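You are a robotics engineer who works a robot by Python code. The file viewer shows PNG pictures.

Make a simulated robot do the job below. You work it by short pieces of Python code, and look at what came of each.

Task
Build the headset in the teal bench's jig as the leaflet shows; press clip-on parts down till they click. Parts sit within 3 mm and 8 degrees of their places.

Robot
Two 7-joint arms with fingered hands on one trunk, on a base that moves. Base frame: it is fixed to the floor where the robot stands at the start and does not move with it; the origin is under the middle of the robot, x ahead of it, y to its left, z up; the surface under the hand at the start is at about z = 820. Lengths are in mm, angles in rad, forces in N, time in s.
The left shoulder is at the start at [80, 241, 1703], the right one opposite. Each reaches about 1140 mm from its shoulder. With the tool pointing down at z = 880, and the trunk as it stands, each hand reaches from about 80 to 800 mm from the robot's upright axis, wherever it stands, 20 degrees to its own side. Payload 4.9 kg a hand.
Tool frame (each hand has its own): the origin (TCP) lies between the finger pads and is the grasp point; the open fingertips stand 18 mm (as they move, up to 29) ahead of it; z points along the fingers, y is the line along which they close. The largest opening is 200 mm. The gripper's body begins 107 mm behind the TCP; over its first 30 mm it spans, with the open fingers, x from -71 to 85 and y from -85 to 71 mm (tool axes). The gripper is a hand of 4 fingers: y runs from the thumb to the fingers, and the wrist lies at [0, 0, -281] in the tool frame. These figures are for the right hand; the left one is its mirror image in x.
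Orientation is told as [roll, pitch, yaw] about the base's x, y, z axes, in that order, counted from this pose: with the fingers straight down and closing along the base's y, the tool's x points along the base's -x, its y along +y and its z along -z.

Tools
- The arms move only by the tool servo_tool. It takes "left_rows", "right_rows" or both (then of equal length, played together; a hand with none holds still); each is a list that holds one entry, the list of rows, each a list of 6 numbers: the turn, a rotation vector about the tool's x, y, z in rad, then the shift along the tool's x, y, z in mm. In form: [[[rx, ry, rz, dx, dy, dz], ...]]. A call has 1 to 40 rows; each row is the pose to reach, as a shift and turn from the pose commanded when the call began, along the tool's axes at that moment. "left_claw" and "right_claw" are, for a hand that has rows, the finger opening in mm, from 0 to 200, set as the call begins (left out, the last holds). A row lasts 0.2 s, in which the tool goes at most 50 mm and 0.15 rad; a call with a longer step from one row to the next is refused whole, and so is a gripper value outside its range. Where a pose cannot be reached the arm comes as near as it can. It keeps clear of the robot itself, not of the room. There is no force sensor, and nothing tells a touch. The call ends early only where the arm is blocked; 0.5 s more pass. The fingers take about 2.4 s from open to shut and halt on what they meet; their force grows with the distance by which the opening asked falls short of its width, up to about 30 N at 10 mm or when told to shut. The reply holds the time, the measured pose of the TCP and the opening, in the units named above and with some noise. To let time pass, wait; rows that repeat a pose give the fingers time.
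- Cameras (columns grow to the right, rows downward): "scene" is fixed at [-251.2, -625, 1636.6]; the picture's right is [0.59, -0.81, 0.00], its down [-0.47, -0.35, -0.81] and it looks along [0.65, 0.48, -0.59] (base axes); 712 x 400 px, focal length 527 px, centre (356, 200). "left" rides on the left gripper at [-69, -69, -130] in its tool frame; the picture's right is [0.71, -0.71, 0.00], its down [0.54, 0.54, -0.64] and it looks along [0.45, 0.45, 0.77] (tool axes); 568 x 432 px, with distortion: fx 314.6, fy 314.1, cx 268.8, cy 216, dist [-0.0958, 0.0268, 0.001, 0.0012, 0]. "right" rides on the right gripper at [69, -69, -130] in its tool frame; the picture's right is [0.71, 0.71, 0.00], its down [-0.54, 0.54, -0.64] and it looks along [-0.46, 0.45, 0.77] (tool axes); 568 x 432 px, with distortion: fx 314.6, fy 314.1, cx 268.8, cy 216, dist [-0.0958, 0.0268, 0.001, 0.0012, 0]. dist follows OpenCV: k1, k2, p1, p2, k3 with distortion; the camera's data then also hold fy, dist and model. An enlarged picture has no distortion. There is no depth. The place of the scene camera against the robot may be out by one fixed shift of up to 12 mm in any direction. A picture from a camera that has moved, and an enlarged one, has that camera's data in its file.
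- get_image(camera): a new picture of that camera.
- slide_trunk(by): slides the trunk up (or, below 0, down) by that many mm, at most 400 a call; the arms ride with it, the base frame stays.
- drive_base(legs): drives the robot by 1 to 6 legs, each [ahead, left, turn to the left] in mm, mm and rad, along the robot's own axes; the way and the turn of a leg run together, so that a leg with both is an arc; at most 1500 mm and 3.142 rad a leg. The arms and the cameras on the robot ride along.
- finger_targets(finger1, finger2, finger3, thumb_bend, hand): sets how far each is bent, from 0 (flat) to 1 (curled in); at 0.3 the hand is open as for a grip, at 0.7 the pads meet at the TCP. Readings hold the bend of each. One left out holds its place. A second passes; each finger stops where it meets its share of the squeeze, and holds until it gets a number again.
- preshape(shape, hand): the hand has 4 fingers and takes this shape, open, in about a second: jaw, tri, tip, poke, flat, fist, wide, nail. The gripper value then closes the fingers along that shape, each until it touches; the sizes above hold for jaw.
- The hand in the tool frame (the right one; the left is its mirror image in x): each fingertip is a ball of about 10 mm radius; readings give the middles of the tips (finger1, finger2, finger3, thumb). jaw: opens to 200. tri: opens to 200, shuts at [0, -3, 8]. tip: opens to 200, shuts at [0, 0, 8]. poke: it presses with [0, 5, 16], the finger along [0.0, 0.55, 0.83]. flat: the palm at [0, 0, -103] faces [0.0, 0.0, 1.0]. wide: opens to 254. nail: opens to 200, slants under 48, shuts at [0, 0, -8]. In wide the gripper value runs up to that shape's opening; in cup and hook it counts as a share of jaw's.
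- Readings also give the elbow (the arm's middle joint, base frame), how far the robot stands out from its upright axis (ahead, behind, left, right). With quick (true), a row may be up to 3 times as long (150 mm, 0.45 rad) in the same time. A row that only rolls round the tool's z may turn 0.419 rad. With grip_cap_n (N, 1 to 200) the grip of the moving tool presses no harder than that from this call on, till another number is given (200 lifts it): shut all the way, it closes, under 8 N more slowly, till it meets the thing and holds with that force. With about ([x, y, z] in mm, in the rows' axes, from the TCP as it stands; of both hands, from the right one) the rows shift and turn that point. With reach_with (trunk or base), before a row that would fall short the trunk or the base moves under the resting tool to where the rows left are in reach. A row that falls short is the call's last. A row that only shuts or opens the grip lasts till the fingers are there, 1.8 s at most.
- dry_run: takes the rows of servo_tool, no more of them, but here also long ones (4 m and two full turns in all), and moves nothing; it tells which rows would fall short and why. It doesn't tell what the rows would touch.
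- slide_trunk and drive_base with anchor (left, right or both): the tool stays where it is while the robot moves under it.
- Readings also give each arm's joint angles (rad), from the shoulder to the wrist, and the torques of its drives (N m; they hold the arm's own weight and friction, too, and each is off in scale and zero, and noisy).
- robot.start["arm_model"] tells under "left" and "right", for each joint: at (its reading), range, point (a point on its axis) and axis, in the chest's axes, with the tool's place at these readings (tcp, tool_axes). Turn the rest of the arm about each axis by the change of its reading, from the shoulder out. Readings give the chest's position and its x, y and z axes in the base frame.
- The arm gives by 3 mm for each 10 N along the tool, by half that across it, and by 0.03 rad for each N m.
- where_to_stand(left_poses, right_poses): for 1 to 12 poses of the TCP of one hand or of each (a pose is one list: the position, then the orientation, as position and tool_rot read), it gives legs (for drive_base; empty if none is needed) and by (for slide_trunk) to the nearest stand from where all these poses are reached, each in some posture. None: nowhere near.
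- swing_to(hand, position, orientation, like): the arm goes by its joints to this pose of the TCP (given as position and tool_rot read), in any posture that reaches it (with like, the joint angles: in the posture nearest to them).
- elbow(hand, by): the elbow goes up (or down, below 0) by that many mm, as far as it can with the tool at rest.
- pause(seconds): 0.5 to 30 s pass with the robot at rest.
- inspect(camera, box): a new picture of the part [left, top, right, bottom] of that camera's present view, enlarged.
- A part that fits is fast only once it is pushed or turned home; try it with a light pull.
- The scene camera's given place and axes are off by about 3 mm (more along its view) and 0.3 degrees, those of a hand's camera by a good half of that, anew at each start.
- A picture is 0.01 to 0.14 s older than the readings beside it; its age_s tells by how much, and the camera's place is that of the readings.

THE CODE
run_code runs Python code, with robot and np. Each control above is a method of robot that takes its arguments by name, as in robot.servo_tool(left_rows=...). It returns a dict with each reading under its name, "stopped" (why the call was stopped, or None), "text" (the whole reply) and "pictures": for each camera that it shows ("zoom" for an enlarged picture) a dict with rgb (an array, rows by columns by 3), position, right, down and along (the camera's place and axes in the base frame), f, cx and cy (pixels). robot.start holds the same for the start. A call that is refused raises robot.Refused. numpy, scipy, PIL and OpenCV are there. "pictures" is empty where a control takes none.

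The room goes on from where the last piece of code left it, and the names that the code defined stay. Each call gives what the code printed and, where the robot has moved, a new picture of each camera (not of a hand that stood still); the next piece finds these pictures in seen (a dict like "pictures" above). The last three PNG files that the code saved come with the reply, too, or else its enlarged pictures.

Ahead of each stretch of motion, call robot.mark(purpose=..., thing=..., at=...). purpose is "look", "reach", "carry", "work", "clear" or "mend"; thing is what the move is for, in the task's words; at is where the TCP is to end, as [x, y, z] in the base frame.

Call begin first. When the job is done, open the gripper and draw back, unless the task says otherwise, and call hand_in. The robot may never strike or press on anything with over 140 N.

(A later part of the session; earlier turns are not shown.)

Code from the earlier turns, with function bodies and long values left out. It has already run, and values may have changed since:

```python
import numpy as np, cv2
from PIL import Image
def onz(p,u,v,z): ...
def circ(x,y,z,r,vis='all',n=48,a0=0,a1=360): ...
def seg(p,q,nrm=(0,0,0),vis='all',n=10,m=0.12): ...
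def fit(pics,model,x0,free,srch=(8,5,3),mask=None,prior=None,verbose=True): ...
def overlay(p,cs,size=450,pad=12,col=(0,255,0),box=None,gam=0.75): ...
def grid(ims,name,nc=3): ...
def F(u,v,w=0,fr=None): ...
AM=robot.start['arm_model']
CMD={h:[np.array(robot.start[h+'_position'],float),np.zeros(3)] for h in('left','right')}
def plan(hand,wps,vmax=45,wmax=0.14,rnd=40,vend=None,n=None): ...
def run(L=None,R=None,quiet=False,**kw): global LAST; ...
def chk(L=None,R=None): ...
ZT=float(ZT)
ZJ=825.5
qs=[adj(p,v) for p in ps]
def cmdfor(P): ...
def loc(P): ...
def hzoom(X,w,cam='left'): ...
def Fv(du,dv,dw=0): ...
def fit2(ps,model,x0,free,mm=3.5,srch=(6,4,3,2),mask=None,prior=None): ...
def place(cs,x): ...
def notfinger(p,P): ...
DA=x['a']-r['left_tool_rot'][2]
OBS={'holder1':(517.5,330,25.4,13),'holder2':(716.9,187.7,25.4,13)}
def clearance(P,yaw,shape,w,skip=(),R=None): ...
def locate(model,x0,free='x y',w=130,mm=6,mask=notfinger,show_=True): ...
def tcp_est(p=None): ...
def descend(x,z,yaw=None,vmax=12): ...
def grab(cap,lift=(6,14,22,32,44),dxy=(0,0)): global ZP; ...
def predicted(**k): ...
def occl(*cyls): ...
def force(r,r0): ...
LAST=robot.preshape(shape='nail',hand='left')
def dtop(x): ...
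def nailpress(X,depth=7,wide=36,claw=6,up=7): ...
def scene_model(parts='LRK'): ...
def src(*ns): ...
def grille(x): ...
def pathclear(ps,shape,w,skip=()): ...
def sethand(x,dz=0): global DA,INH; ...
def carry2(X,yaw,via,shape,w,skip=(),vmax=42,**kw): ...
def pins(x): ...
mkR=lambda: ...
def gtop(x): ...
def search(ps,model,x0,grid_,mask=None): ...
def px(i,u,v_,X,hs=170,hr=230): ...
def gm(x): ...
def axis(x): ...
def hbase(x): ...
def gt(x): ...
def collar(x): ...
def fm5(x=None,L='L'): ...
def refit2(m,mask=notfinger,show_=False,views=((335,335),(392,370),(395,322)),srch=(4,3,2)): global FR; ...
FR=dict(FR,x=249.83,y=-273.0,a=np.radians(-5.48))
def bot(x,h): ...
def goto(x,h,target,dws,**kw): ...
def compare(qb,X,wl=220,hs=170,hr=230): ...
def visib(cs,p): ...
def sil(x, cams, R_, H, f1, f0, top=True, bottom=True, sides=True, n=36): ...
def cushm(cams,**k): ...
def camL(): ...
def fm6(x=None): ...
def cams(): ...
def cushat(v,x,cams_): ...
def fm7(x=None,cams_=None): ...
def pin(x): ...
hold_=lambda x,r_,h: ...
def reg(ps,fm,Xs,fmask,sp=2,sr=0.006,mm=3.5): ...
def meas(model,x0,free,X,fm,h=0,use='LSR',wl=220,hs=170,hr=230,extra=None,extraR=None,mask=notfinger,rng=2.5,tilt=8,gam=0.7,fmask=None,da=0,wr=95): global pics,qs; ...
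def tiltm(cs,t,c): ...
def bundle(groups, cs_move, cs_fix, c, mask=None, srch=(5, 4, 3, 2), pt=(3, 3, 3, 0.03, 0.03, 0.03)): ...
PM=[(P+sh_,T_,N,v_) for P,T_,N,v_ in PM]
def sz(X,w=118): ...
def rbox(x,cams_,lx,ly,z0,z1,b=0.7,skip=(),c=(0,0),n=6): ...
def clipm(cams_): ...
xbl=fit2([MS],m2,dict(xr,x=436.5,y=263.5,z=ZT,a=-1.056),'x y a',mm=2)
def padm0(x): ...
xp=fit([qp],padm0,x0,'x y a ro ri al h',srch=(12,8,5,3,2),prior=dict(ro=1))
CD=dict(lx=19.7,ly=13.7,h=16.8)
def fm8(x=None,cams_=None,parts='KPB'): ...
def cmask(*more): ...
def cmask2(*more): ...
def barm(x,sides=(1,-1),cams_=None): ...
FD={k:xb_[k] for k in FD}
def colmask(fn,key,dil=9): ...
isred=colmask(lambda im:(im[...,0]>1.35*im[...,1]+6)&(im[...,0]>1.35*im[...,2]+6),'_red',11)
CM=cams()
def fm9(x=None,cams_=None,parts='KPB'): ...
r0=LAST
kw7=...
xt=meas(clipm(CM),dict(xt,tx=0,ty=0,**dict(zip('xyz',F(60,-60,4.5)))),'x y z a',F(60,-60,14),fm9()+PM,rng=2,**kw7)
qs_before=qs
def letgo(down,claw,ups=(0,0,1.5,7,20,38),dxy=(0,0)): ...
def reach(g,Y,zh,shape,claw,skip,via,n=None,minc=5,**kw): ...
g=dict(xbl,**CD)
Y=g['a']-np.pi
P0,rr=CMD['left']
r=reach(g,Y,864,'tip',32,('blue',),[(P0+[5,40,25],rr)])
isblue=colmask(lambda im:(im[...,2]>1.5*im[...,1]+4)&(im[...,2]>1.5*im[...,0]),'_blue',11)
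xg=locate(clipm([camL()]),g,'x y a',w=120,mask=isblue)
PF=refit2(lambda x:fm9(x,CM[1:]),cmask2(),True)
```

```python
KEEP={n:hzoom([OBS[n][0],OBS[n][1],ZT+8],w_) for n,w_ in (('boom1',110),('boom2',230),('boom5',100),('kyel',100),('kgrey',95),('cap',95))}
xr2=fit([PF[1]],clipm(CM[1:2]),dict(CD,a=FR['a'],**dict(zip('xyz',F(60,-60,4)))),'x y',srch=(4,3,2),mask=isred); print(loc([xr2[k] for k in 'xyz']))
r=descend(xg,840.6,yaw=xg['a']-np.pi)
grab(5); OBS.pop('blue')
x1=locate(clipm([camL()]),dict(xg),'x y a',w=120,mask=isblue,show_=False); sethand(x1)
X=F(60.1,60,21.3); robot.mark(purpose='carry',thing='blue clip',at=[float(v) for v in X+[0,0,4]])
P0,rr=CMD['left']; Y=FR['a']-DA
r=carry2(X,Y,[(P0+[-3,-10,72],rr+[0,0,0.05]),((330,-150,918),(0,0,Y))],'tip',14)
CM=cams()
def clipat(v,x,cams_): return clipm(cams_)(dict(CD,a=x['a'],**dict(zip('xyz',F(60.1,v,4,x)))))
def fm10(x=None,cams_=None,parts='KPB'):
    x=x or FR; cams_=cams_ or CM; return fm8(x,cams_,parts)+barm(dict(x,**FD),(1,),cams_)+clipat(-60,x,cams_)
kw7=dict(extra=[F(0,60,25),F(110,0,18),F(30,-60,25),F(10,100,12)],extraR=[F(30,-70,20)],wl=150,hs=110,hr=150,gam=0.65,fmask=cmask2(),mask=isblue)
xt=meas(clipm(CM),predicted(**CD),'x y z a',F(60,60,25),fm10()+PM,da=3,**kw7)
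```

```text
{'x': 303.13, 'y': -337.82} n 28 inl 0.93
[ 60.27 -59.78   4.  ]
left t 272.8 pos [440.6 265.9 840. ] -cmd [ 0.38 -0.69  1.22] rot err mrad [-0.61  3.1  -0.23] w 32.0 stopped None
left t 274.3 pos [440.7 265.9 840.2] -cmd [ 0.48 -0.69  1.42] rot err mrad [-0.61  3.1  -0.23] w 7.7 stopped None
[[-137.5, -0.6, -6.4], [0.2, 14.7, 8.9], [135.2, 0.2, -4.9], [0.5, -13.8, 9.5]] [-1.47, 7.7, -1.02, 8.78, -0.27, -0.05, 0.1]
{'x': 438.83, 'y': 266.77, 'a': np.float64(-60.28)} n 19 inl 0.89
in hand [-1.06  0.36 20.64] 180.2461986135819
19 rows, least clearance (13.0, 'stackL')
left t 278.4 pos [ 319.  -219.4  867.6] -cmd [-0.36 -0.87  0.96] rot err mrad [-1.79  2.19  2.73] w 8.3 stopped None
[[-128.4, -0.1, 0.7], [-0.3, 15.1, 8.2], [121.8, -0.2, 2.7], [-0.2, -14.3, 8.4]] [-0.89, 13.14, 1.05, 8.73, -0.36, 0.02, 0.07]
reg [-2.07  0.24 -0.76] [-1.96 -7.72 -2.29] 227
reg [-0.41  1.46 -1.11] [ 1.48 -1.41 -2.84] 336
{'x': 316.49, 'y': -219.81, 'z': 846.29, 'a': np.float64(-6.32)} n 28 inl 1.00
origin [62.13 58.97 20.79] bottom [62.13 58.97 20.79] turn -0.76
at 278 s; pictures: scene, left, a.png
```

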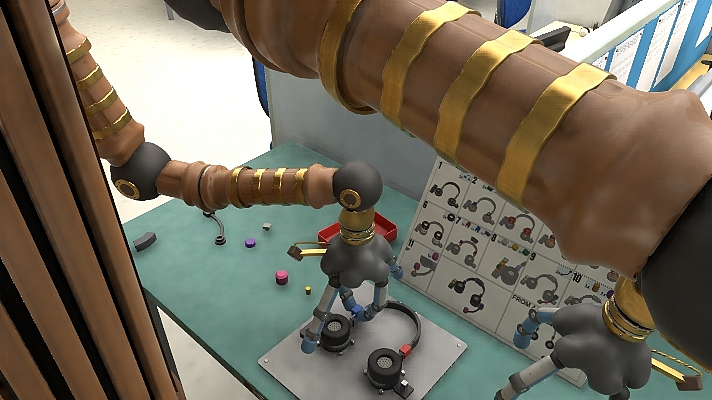

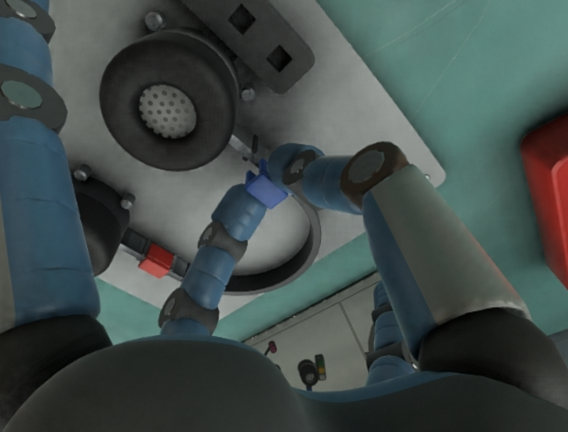

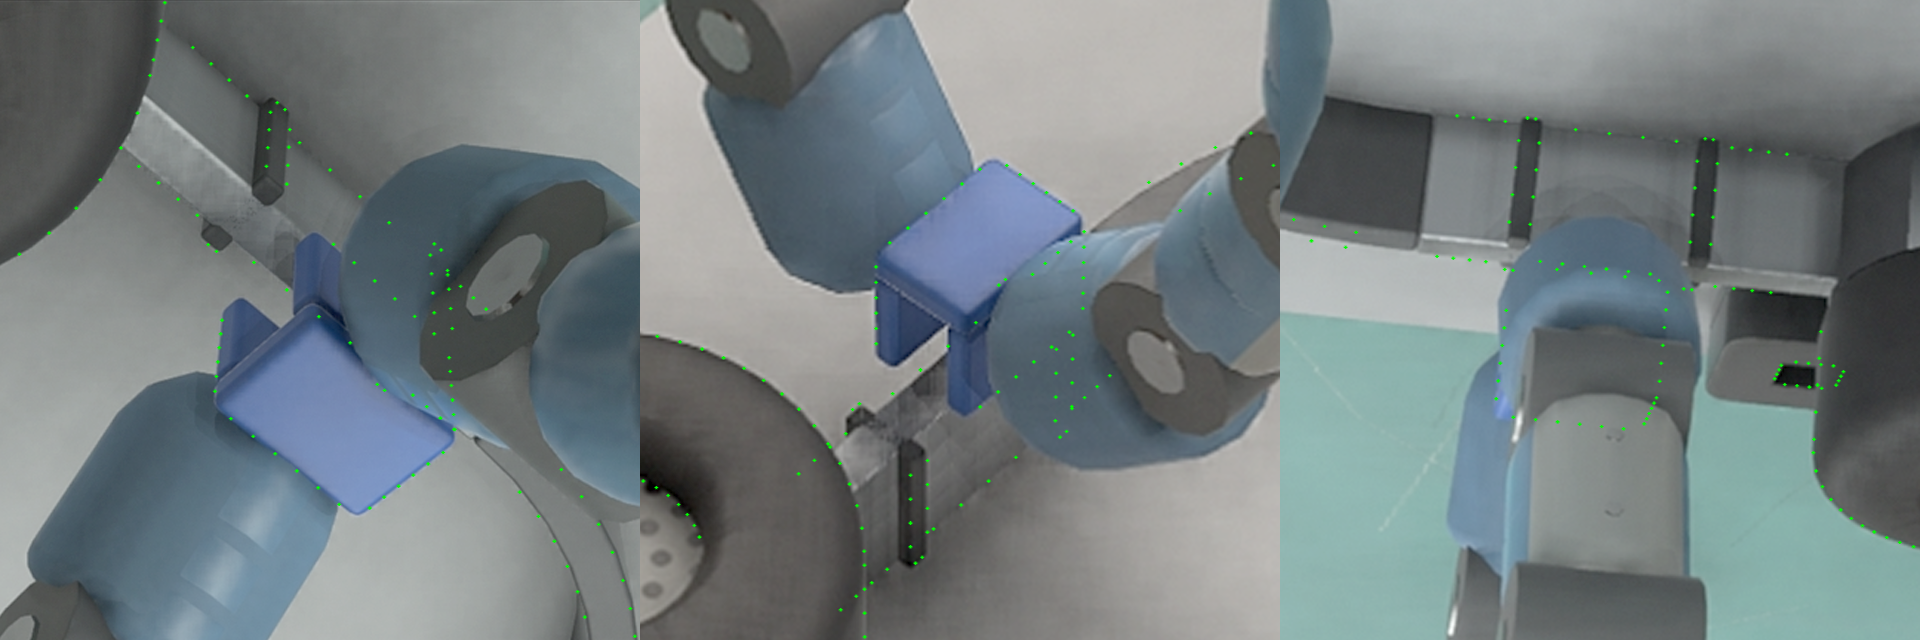

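```python
isblue=colmask(lambda im:(im[...,2]-im[...,1]>1.5*(im[...,1]-im[...,0])+10)&(im[...,2]>im[...,1]+22),'_blue2',11); kw7['mask']=isblue
x2=fit(qs,clipm(CM),xt,'x y z a',mask=isblue,srch=(3,2)); print(loc(bot(x2,0)))
r0=LAST
def goto(x,h,target,dws,da=0,**kw):
    e=np.array(target[:2])-loc(bot(x,h))[:2]; P0,rr=CMD['left']; print('shift',e); rr=rr+[0,0,np.radians(da)]
    r=run([(P0+Fv(e[0]*(0.7 if i==0 else 1),e[1]*(0.7 if i==0 else 1),d),rr) for i,d in enumerate(dws)],**kw); print(r['left_fingertips'],'force',force(r,r0))
    d=Fv(e[0],e[1],dws[-1]); return dict(x,x=x['x']+d[0],y=x['y']+d[1],z=x['z']+d[2],a=x.get('a',0)+np.radians(da))
xt=goto(x2,0,(60.15,59.7),[-0.4,-1.0],da=np.degrees(FR['a']-x2['a']))
xt=meas(clipm(CM),xt,'x y z a',F(60,60,25),fm10()+PM,rng=1.5,**kw7)
```

```text
{'x': 316.51, 'y': -219.81, 'z': 846.29, 'a': np.float64(-6.1)} n 34 inl 0.94
[62.15 58.97 20.79]
shift [-2.    0.73]
left t 279.1 pos [ 316.7 -220.   866.4] -cmd [-0.74 -2.39  0.76] rot err mrad [-1.63  4.16  2.3 ] w 8.3 stopped None
[[-128.4, -0.1, 0.7], [-0.3, 15.1, 8.2], [121.8, -0.2, 2.7], [-0.2, -14.3, 8.4]] force [0.25 0.15 1.11]
reg [-1.97  1.16 -1.2 ] [-4.78 -6.29 -3.29] 233
reg [-0.55  1.39 -0.69] [ 1.07 -2.64 -2.53] 340
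{'x': 314.04, 'y': -219.19, 'z': 844.92, 'a': np.float64(-5.77)} n 36 inl 0.92
origin [59.63 59.35 19.42] bottom [59.63 59.35 19.42] turn -0.21
at 279 s; pictures: scene, a.png
```

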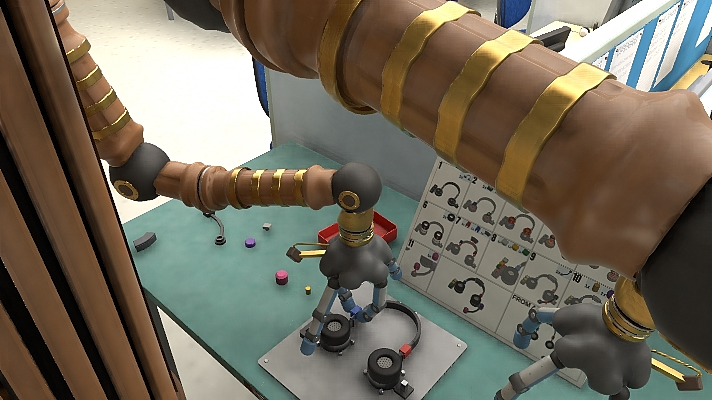

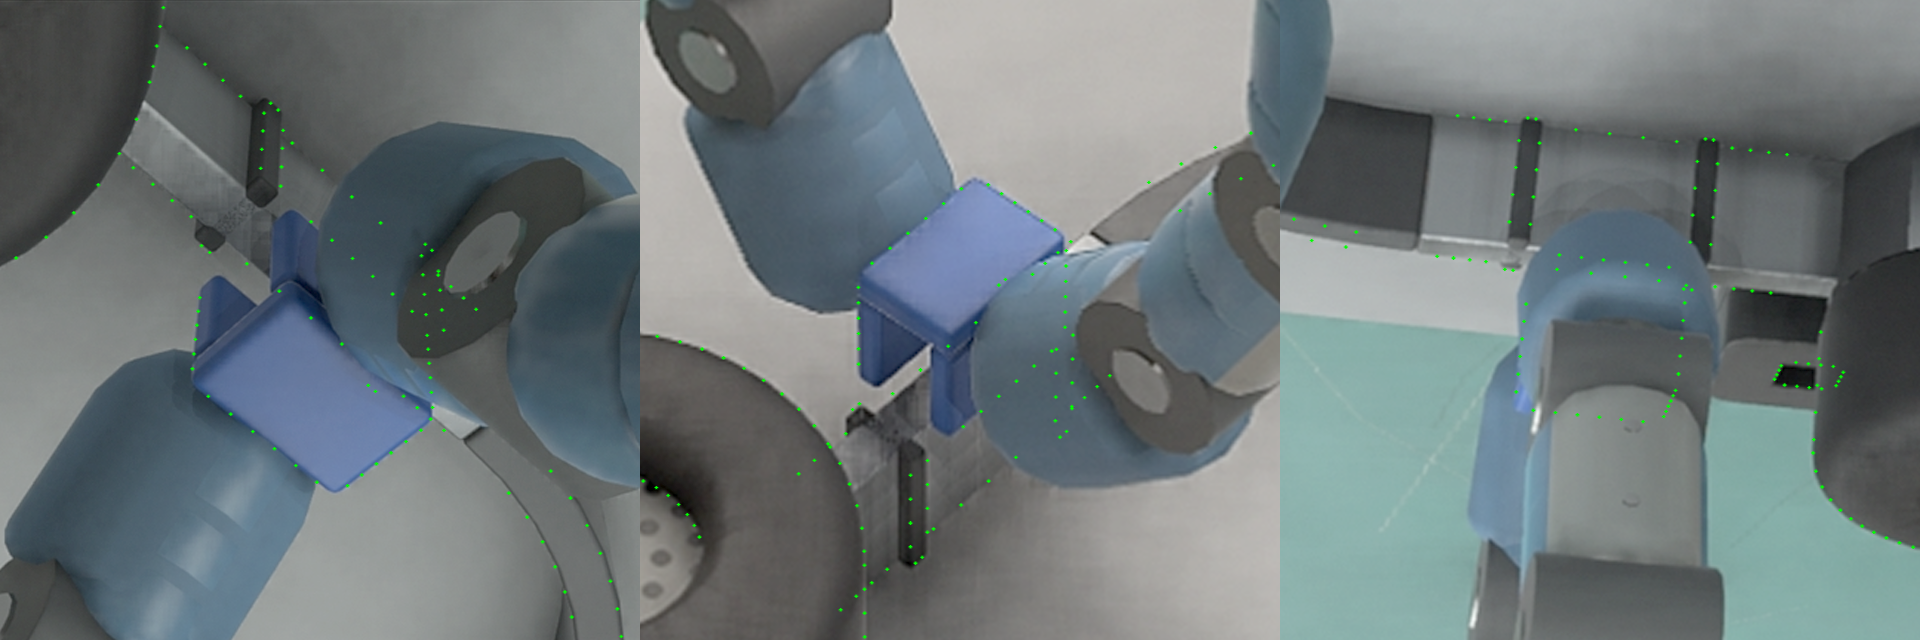

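```python
r0=LAST
xt=goto(xt,0,(60.0,59.9),[0,-0.4,-1.8,-3.6,-5.4])
xt=meas(clipm(CM),xt,'x y z a tx ty',F(60,60,22),fm10()+PM,rng=2.5,tilt=4,**kw7)
```

```text
shift [0.37 0.55]
left t 280.4 pos [ 316.7 -217.9  861.6] -cmd [-1.15 -0.81  1.36] rot err mrad [-1.63  4.16  2.3 ] w 8.4 stopped None
[[-128.4, -0.1, 0.7], [-0.3, 15.1, 8.2], [121.8, -0.2, 2.7], [-0.2, -14.3, 8.4]] force [ 0.    0.22 -0.6 ]
reg [-1.04  1.14 -1.57] [-6.54 -5.32 -3.69] 223
reg [-0.8   1.38 -1.33] [ 1.98 -1.27 -3.64] 317
{'x': 315.31, 'y': -217.41, 'z': 839.86, 'a': np.float64(-3.76), 'tx': np.float64(1.86), 'ty': np.float64(-1.16)} n 34 inl 0.94
origin [60.73 61.24 14.36] bottom [60.73 61.24 14.36] turn 1.8
at 280 s; pictures: scene, left, a.png
```

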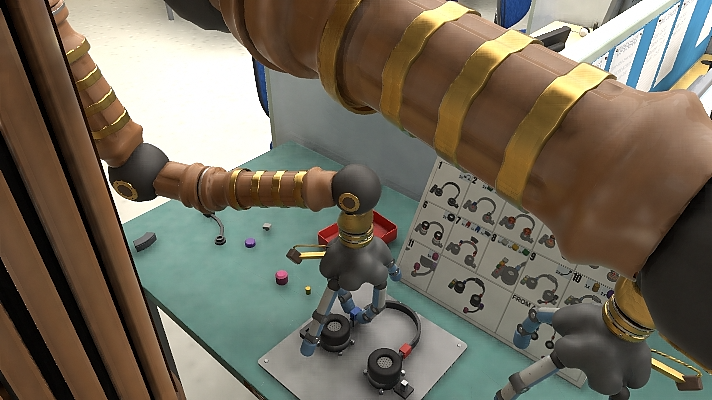

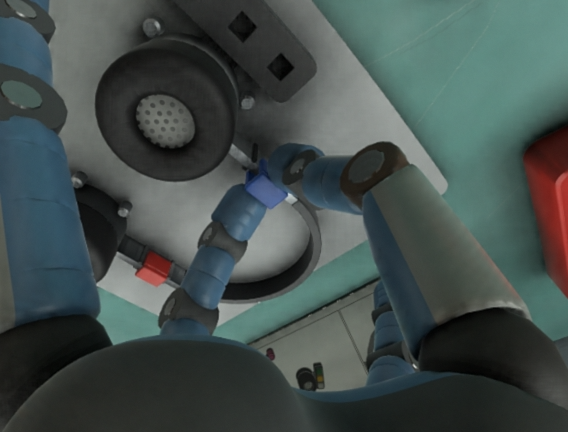

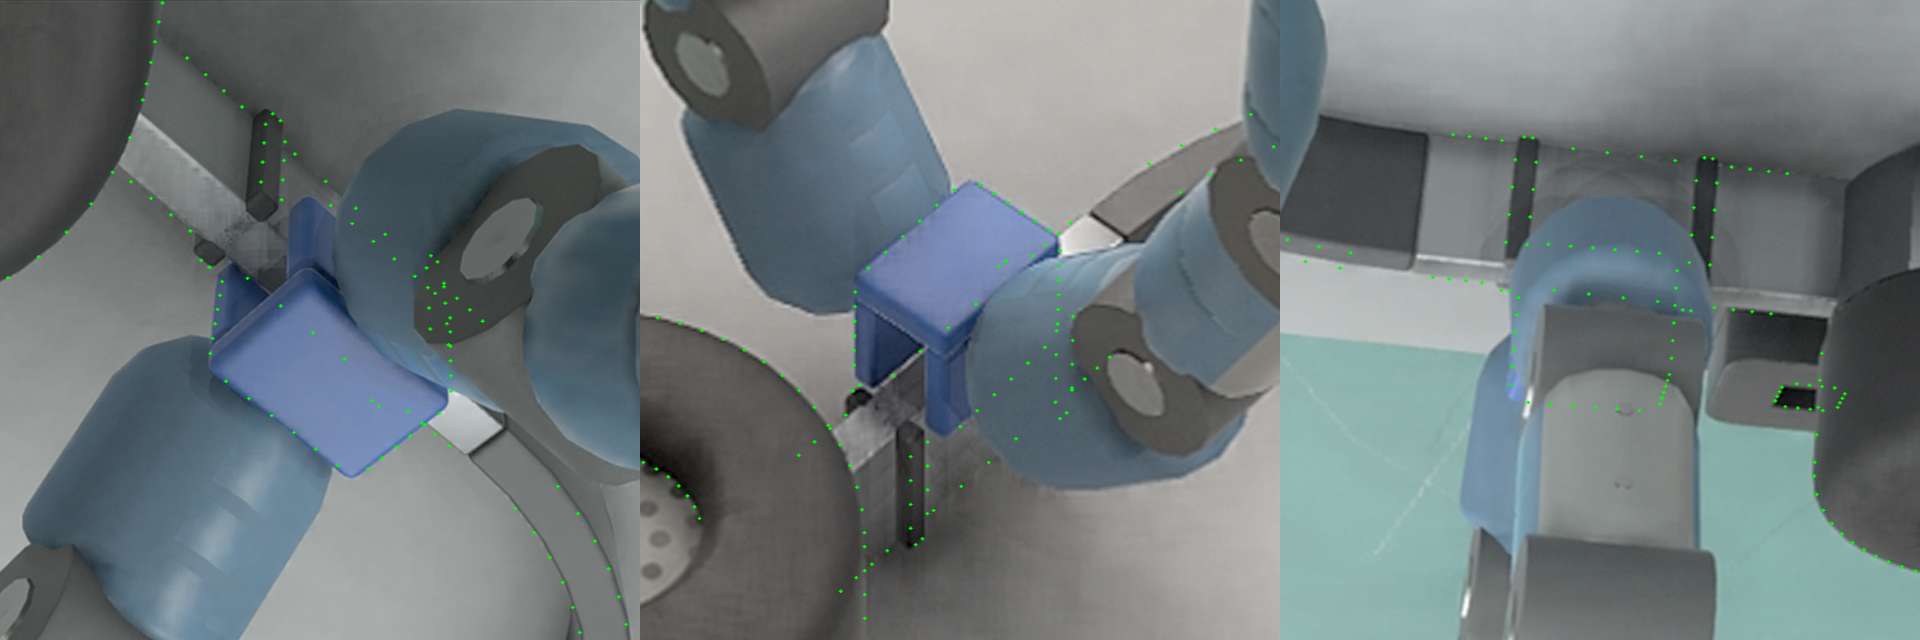

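```python
robot.mark(purpose='work',thing='blue clip: press it home',at=[float(v) for v in F(60,60,24)])
P0,rr=CMD['left']
r=run([(P0+Fv(-0.2,-0.4,-d),rr) for d in (3,6.5,9.5,12,14.3,16.5,16.5)]); print(r['left_fingertips'],force(r,r0))
xt=meas(clipm(CM),dict(xt,tx=0,ty=0,a=FR['a'],**dict(zip('xyz',F(60,60,4)))),'x y z a',F(60,60,14),fm10()+PM,rng=2,**kw7); qs_before=qs
Image.open('a.png').save('b.png')
if loc(bot(xt,0))[2]<5:
    robot.mark(purpose='work',thing='blue clip: light pull',at=[float(v) for v in F(60,60,26)])
    P0,rr=CMD['left']
    r=run([(P0+Fv(0,0,d),rr) for d in (2.5,4.8,6.2)]); print(r['left_fingertips'],force(r,r0))
    compare(qs_before,F(60,60,14),hs=110,hr=190)
```

```text
left t 281.9 pos [ 316.4 -218.2  848.6] -cmd [-1.22 -0.73  4.86] rot err mrad [-1.63  4.16  2.3 ] w 9.2 stopped None
[[-128.4, -0.1, 0.7], [-0.2, 14.1, 8.5], [121.8, -0.2, 2.7], [-0.2, -14.3, 8.4]] [-1.19  1.47  5.75]
reg [-1.38  0.67  0.31] [-8.89 -4.52 -3.14] 195
reg [-1.67  1.79  0.18] [-0.42 -8.45 -1.68] 312
{'x': 314.51, 'y': -218.48, 'z': 829.46, 'a': np.float64(-5.68)} n 32 inl 0.72
origin [60.04 60.1   3.96] bottom [60.04 60.1   3.96] turn -0.12
left t 283.0 pos [ 316.3 -218.7  851.7] -cmd [-1.32 -1.23  1.76] rot err mrad [-1.63  4.16  2.3 ] w 8.6 stopped None
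[[-128.4, -0.1, 0.7], [-0.4, 14.8, 9.1], [121.0, -0.1, 4.3], [-0.2, -14.3, 8.4]] [-0.09 -0.01 -1.07]
at 283 s; pictures: scene, left, b.png, a.png
```

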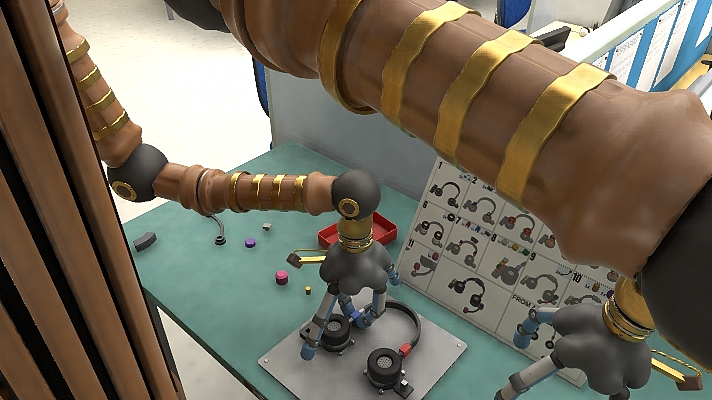

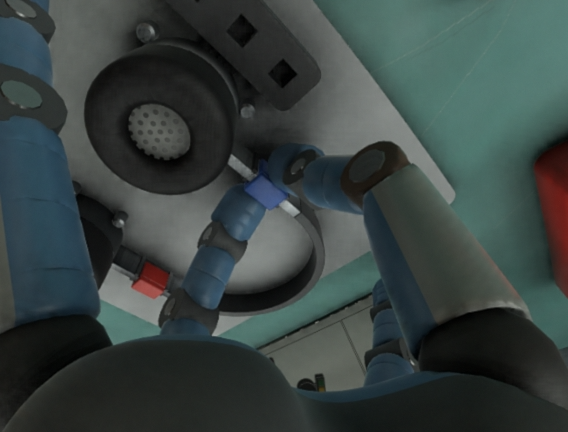

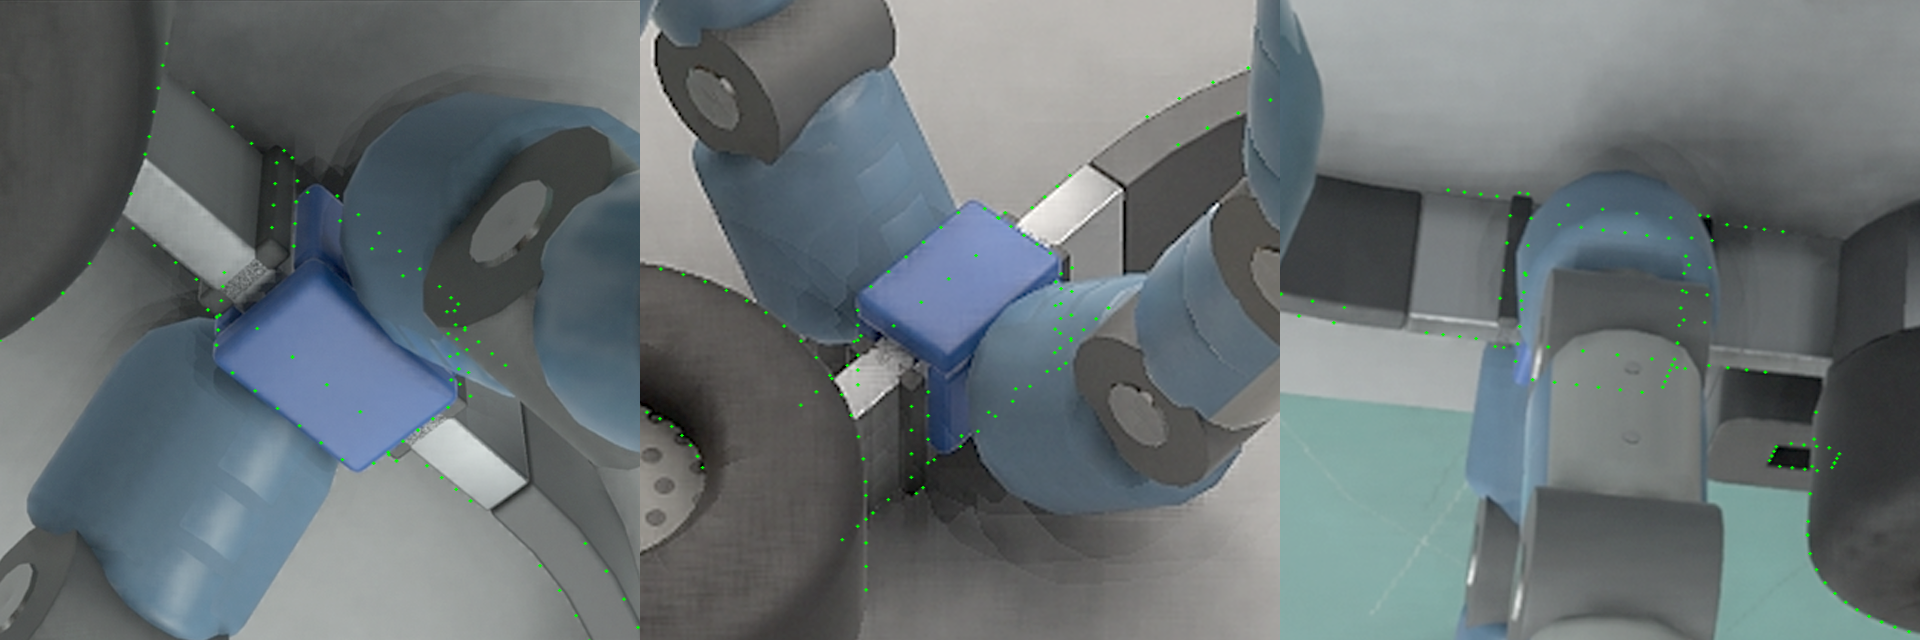

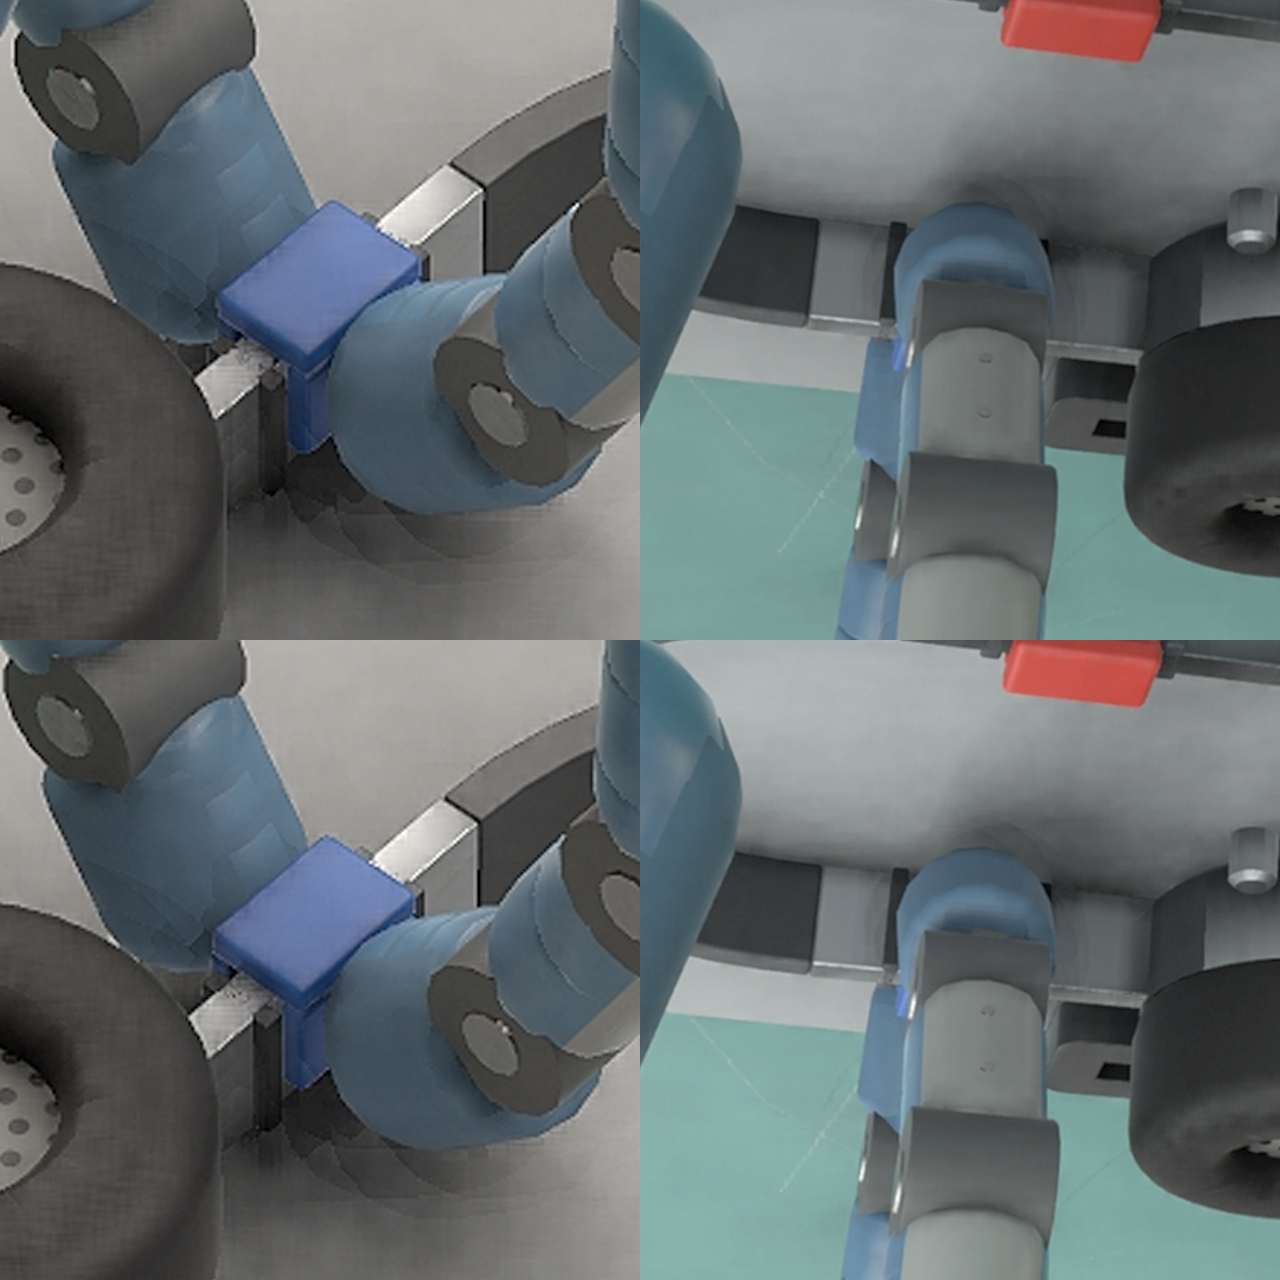

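```python
print(LAST['text']); print(AM['left'] if 'left' in AM else AM)
g=xp
for Yd in(-176.6,-356.6):
    Y=np.radians(Yd); P0,rr=CMD['left']
    W=[(P0+[0,10,70],rr),((240,280,920),(0,0,Y)),((g['x'],g['y']+4,842),(0,0,Y)),((240,280,920),(0,0,Y)),(F(140,0,90),(0,0,Y+np.radians(81))),(F(140,0,25),(0,0,Y+np.radians(81)))]
    ps=plan('left',W[:3],rnd=30); print(Yd,len(ps),chk(ps)[:400]); print(min(pathclear(ps[8:],'tip',40,('pad',))))
    ps=plan('left',W,rnd=30); print(chk(ps)[:300],pathclear(ps[-3:],'tip',20,('pad',)))
```

```text
t: 283.0
left_position: [316.3, -218.7, 851.7]
left_tool_rot: [0.002, -0.004, 3.052]
left_width: 8.6
left_shape: tip
left_bend: [0.17, 0.68, 0.22, 0.68]
left_fingertips: [[-128.4, -0.1, 0.7], [-0.4, 14.8, 9.1], [121.0, -0.1, 4.3], [-0.2, -14.3, 8.4]]
left_joint angles: [-0.34, 0.19, -0.876, 1.632, 0.15, -1.749, -0.428]
left_joint torques: [-1.71, 13.78, 1.16, 8.42, -0.27, -0.01, 0.1]
left_elbow: [173.3, 175.6, 1098.4]
right_position: [296.3, -593.8, 950.5]
right_tool_rot: [0.187, -0.185, 0.941]
right_width: 147.9
right_shape: jaw
right_bend: [0.4, 0.4, 0.4, 0.41]
right_fingertips: [[84.7, 0.1, 7.5], [1.3, 84.6, 7.8], [-85.0, -0.2, 7.9], [0.6, -85.4, 8.3]]
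right_joint angles: [1.862, 1.513, -2.281, 1.897, 1.557, -0.956, -2.55]
right_joint torques: [-0.29, 26.46, 8.47, 1.07, 0.63, -0.4, -0.39]
right_elbow: [-19.7, -675.7, 1479.6]
left joints allow a turn about the tool's z of: [3.491, -3.491]
trunk travel left (down, up): [-551.0, 289.0]
robot x, y, heading: [-1.7, -3.1, 0.0]
stands out: [451.0, 300.0, 335.0, 765.0]
chest position: [2.7, -3.5, 1533.1]
chest axes: [[1.0, 0.0, -0.0016], [0.0001, 1.0, 0.0033], [0.0016, -0.0033, 1.0]]
{'at': [0.18431, 0.4311, 0.12497, 1.55631, -0.0555, -1.9813, 1.24948], 'range': [[-1.8675, 1.8675], [-1.15192, 2.16421], [-2.56563, 2.56563], [0.03491, 2.56563], [-2.86234, 2.86234], [-2.00713, 2.00713], [-3.00197, 3.00197]], 'point': [[72.2, 239.8, 110.9], [72.7, 239.9, 0.6], [128.3, 250.2, -121.0], [293.8, 286.3, -387.5], [425.0, 327.4, -371.8], [668.5, 408.4, -258.0], [669.0, 408.4, -328.0]], 'axis': [[-0.0043, -0.0006, 1.0], [0.1833, -0.9831, 0.0002], [-0.4146, -0.0772, 0.9067], [0.2929, -0.9547, 0.0527], [-0.8675, -0.2885, -0.4053], [0.3148, -0.9492, 0.0019], [-0.0071, -0.0003, 1.0]], 'slides': [False, False, False, False, False, False, False], 'tcp': [670.5, 408.5, -538.7], 'tool_axes': [[-1.0, 0.0011, -0.0071], [0.0011, 1.0, 0.0003], [0.0071, 0.0003, -1.0]]}
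-176.6 17 every row is in reach
left fingertips at the last pose, as now bent (base frame): [[87.0, 306.0, 842.0], [216.0, 298.0, 834.0], [336.0, 320.0, 839.0], [214.0, 327.0, 835.0]]
(24.0, 'boom1')
every row is in reach
left fingertips at the last pose, as now bent (base frame): [[374.0, -414.0, 851.0], [402.0, -289.0, 843.0], [399.0, -167.0, 848.0], [373.0, -286.0, 844.0]] [(55.0, 'tray0_0.0'), (38.0, 'tray0_0.0'), (33.0, 'tray0_0.0')]
-356.6 27 left hand would fall short: row 23, 24, 25, 26, 27, 28 (row 23: joint 2, 7 at its end (1 is at the shoulder); short by 14.0 mm and 0.087 rad; another posture of the arm reaches the last pose; with reach_with the robot looks for a place from which the rows are in reach)
left fingertips at the last pose, as now bent (base frame): [[343.0, 321.0, 842.0], [214.0, 328.0, 834.0], [94.0, 306.0, 839.0], [
(24.0, 'boom1')
left hand would fall short: row 12, 13, 14 (row 12: joint 2, 7 at its end (1 is at the shoulder); short by 27.0 mm and 0.157 rad; another posture of the arm reaches the last pose; with reach_with the robot looks for a place from which the rows are in reach)
left fingertips at the last pose, as now b [(55.0, 'tray0_0.0'), (38.0, 'tray0_0.0'), (33.0, 'tray0_0.0')]
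at 283 s; pictures: scene
```

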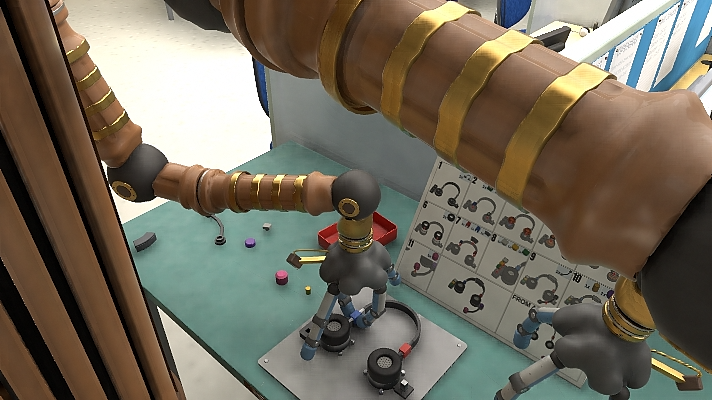

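```python
robot.mark(purpose='clear',thing='blue clip',at=[float(v) for v in F(60,60,65)])
r=letgo(1.8,40,ups=(0,0,1.5,7,20,38,52))
def padc(x): return dict(x,x=x['x']+np.cos(x['a'])*((x['ro']+x['ri'])/2-60),y=x['y']+np.sin(x['a'])*((x['ro']+x['ri'])/2-60))
g=padc(xp); Y=g['a']-np.pi/2
robot.mark(purpose='reach',thing='headband pad',at=[g['x'],g['y'],840])
P0,rr=CMD['left']
r=reach(g,Y,867,'tip',40,('pad',),[(P0+[-5,40,22],rr)])
qL0=hzoom([g['x'],g['y'],ZT+10],170); qS0=sz([g['x'],g['y'],ZT+10])
xg=fit2([qL0],padm0,xp,'x y a',mm=5,mask=notfinger)
xg2=fit([qL0],padm0,xg,'x y a ro ri al h',mask=notfinger,srch=(5,3,2),prior=dict(h=0.5))
grid([overlay(qL0,padm0(xg2),800,box=(284,216,216),gam=0.55),overlay(qS0,padm0(xp),800,gam=0.55,pad=40)],'a.png',2); print(tcp_est())
def fm11(x=None,cams_=None,parts='KPB'):
    x=x or FR; cams_=cams_ or CM; return fm8(x,cams_,parts)+clipat(60,x,cams_)+clipat(-60,x,cams_)
PF=refit2(lambda x:fm11(x,CM[1:]),occl((*F(0,-60)[:2],27,ZJ,ZJ+39),(*F(0,60)[:2],27,ZJ,ZJ+39)),True)
```

```text
left t 283.6 pos [ 318.1 -218.8  849.8] -cmd [ 0.48 -1.33  1.66] rot err mrad [-1.63  4.16  2.3 ] w 8.6 stopped None
left t 286.5 pos [ 316.9 -218.6  900.1] -cmd [-0.72 -1.13 -0.04] rot err mrad [-1.63  4.16  2.3 ] w 39.2 stopped None
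15 rows (31.0, 'stackL') every row is in reach
left t 289.9 pos [218.8 317.4 868. ] -cmd [-0.08  2.45  2.  ] rot err mrad [-2.11  1.89 -6.07] w 39.2 stopped None
[[-146.2, -0.5, -13.0], [0.6, 30.0, 8.1], [146.6, 0.2, -13.1], [0.5, -30.2, 8.5]]
{'x': 216.78, 'y': 310.8, 'a': np.float64(-86.69)} n 67 inl 0.88
{'x': 216.36, 'y': 312.12, 'a': np.float64(-86.98), 'ro': 67.32, 'ri': 46.69, 'al': 0.44, 'h': 19.61} n 71 inl 0.94
[218.3  315.81 867.61]
{'x': 249.36, 'y': -272.11, 'a': np.float64(-5.52)} n 435 inl 0.85
at 290 s; pictures: scene, left, a.png, b.png
```

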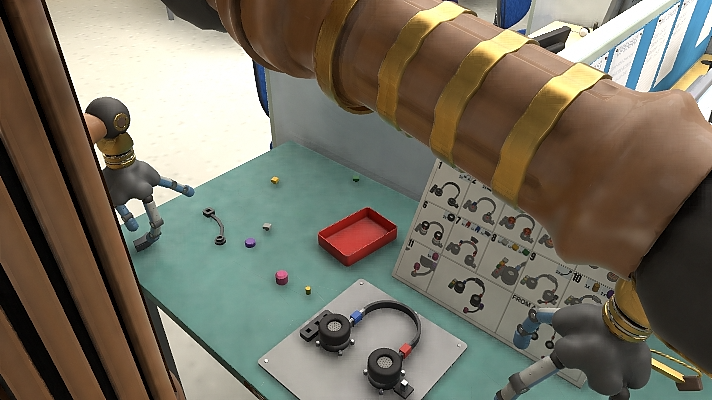

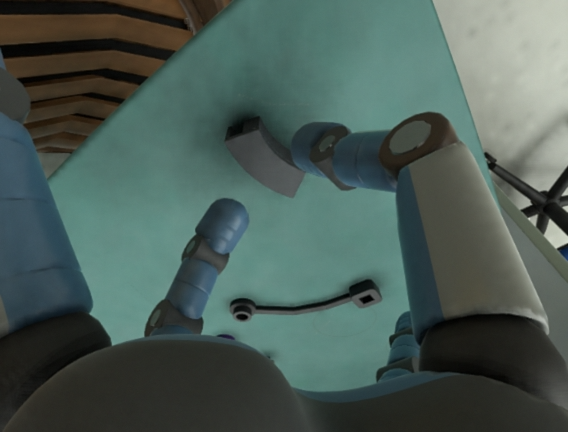

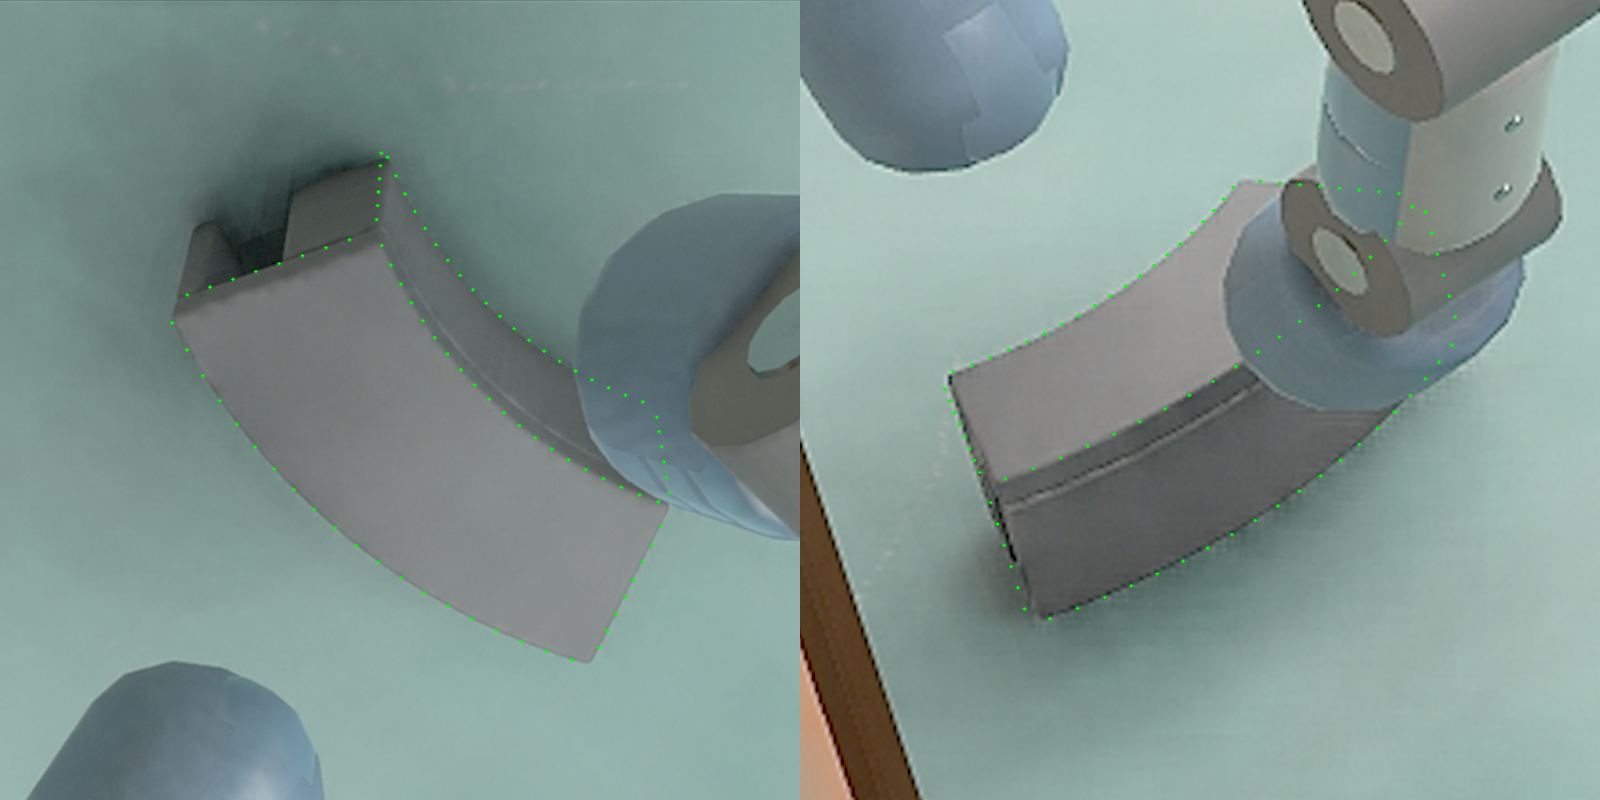

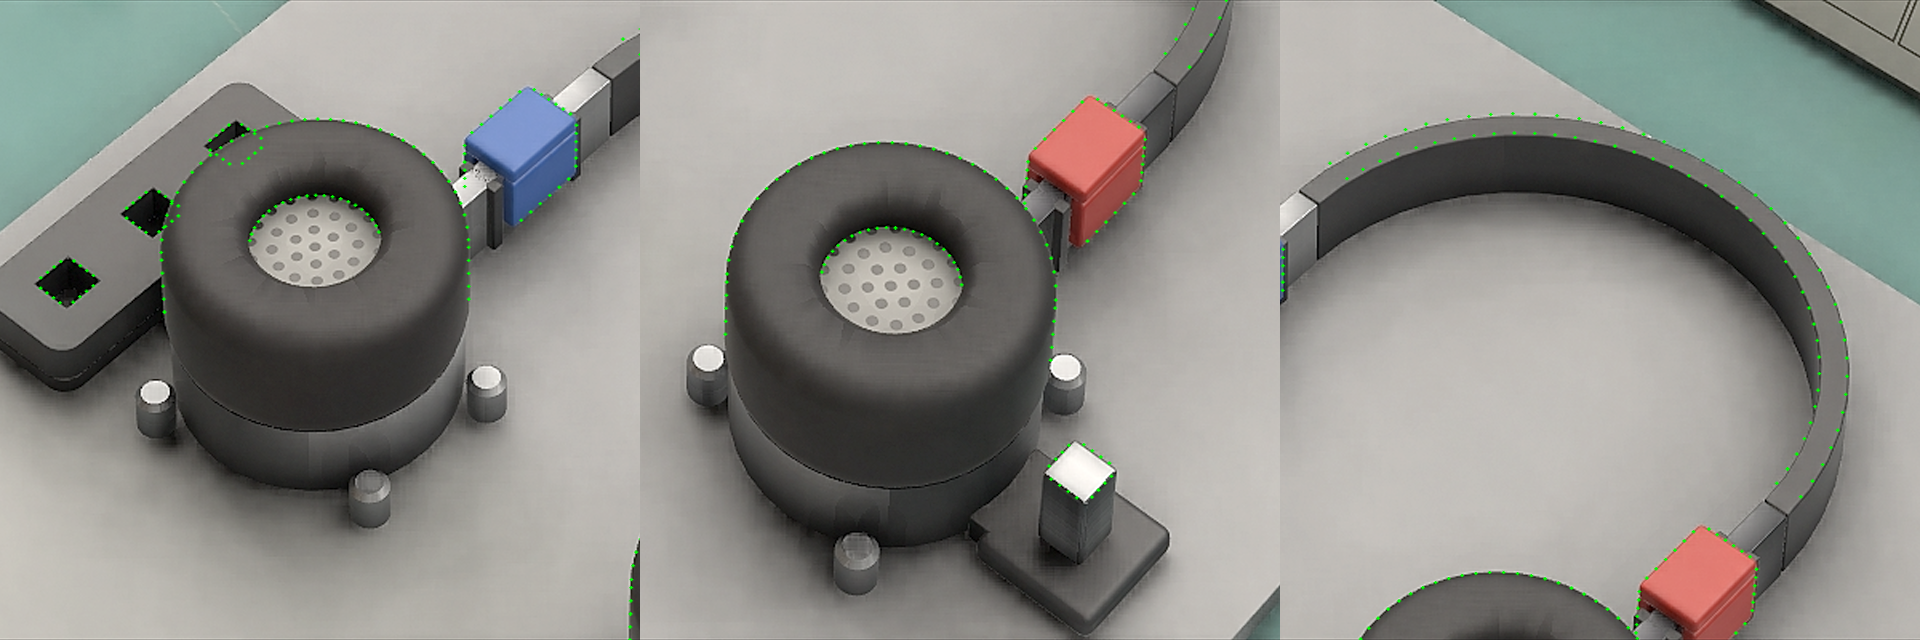

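```python
def padr(P,x):
    c=np.array([x['x'],x['y']])-60*np.array([np.cos(x['a']),np.sin(x['a'])]); d=P[:2]-c; return round(np.linalg.norm(d),2),round(np.arctan2(d[1],d[0])-x['a'],3)
for uv_ in((195,227),(215,220),(292,190),(387,157)):
    print(padr(onz(qL0,68+uv_[0]*0.54,uv_[1]*0.54,ZT+0.3),xg2))
qz=hzoom([195,315,ZT+8],95)
def rad(x,r_,z0,z1,s_=-1):
    e=np.array([np.cos(x['al']),s_*np.sin(x['al']),0]); return place([seg(np.array([-60,0,z0])+e*r_,np.array([-60,0,z1])+e*r_,n=8)],x)
cs=sum([rad(xg2,r_,0,16) for r_ in(46.7,56,64,67.3)],[])
Image.fromarray(overlay(qz,cs,900,pad=40,gam=0.45)).save('a.png')
# band: refit its radius and width
def bandm(x):
    c=F(x['bu'],0,x['bh'],x); a=np.degrees(x['a']); c0=F(x['bu'],0,-1,x)
    return [circ(*c,x['br']+x['bw']/2,n=60,a0=a-85,a1=a+85),circ(*c,x['br']-x['bw']/2,n=60,a0=a-85,a1=a+85)]
zz=[sz(F(125,30,10)),sz(F(125,-30,10))]
xb_=fit(zz,bandm,dict(FR,br=60),'bu br bw',srch=(4,3,2))
grid([overlay(q,bandm(xb_),800,box=(356,200,200)) for q in zz],'b.png',2)
```

```text
(np.float64(67.01), np.float64(-0.417))
(np.float64(64.86), np.float64(-0.416))
(np.float64(56.55), np.float64(-0.418))
(np.float64(46.69), np.float64(-0.413))
{'bu': 84.05, 'br': 60.14, 'bw': 5.42} n 226 inl 0.62
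at 290 s; pictures: a.png, b.png
```

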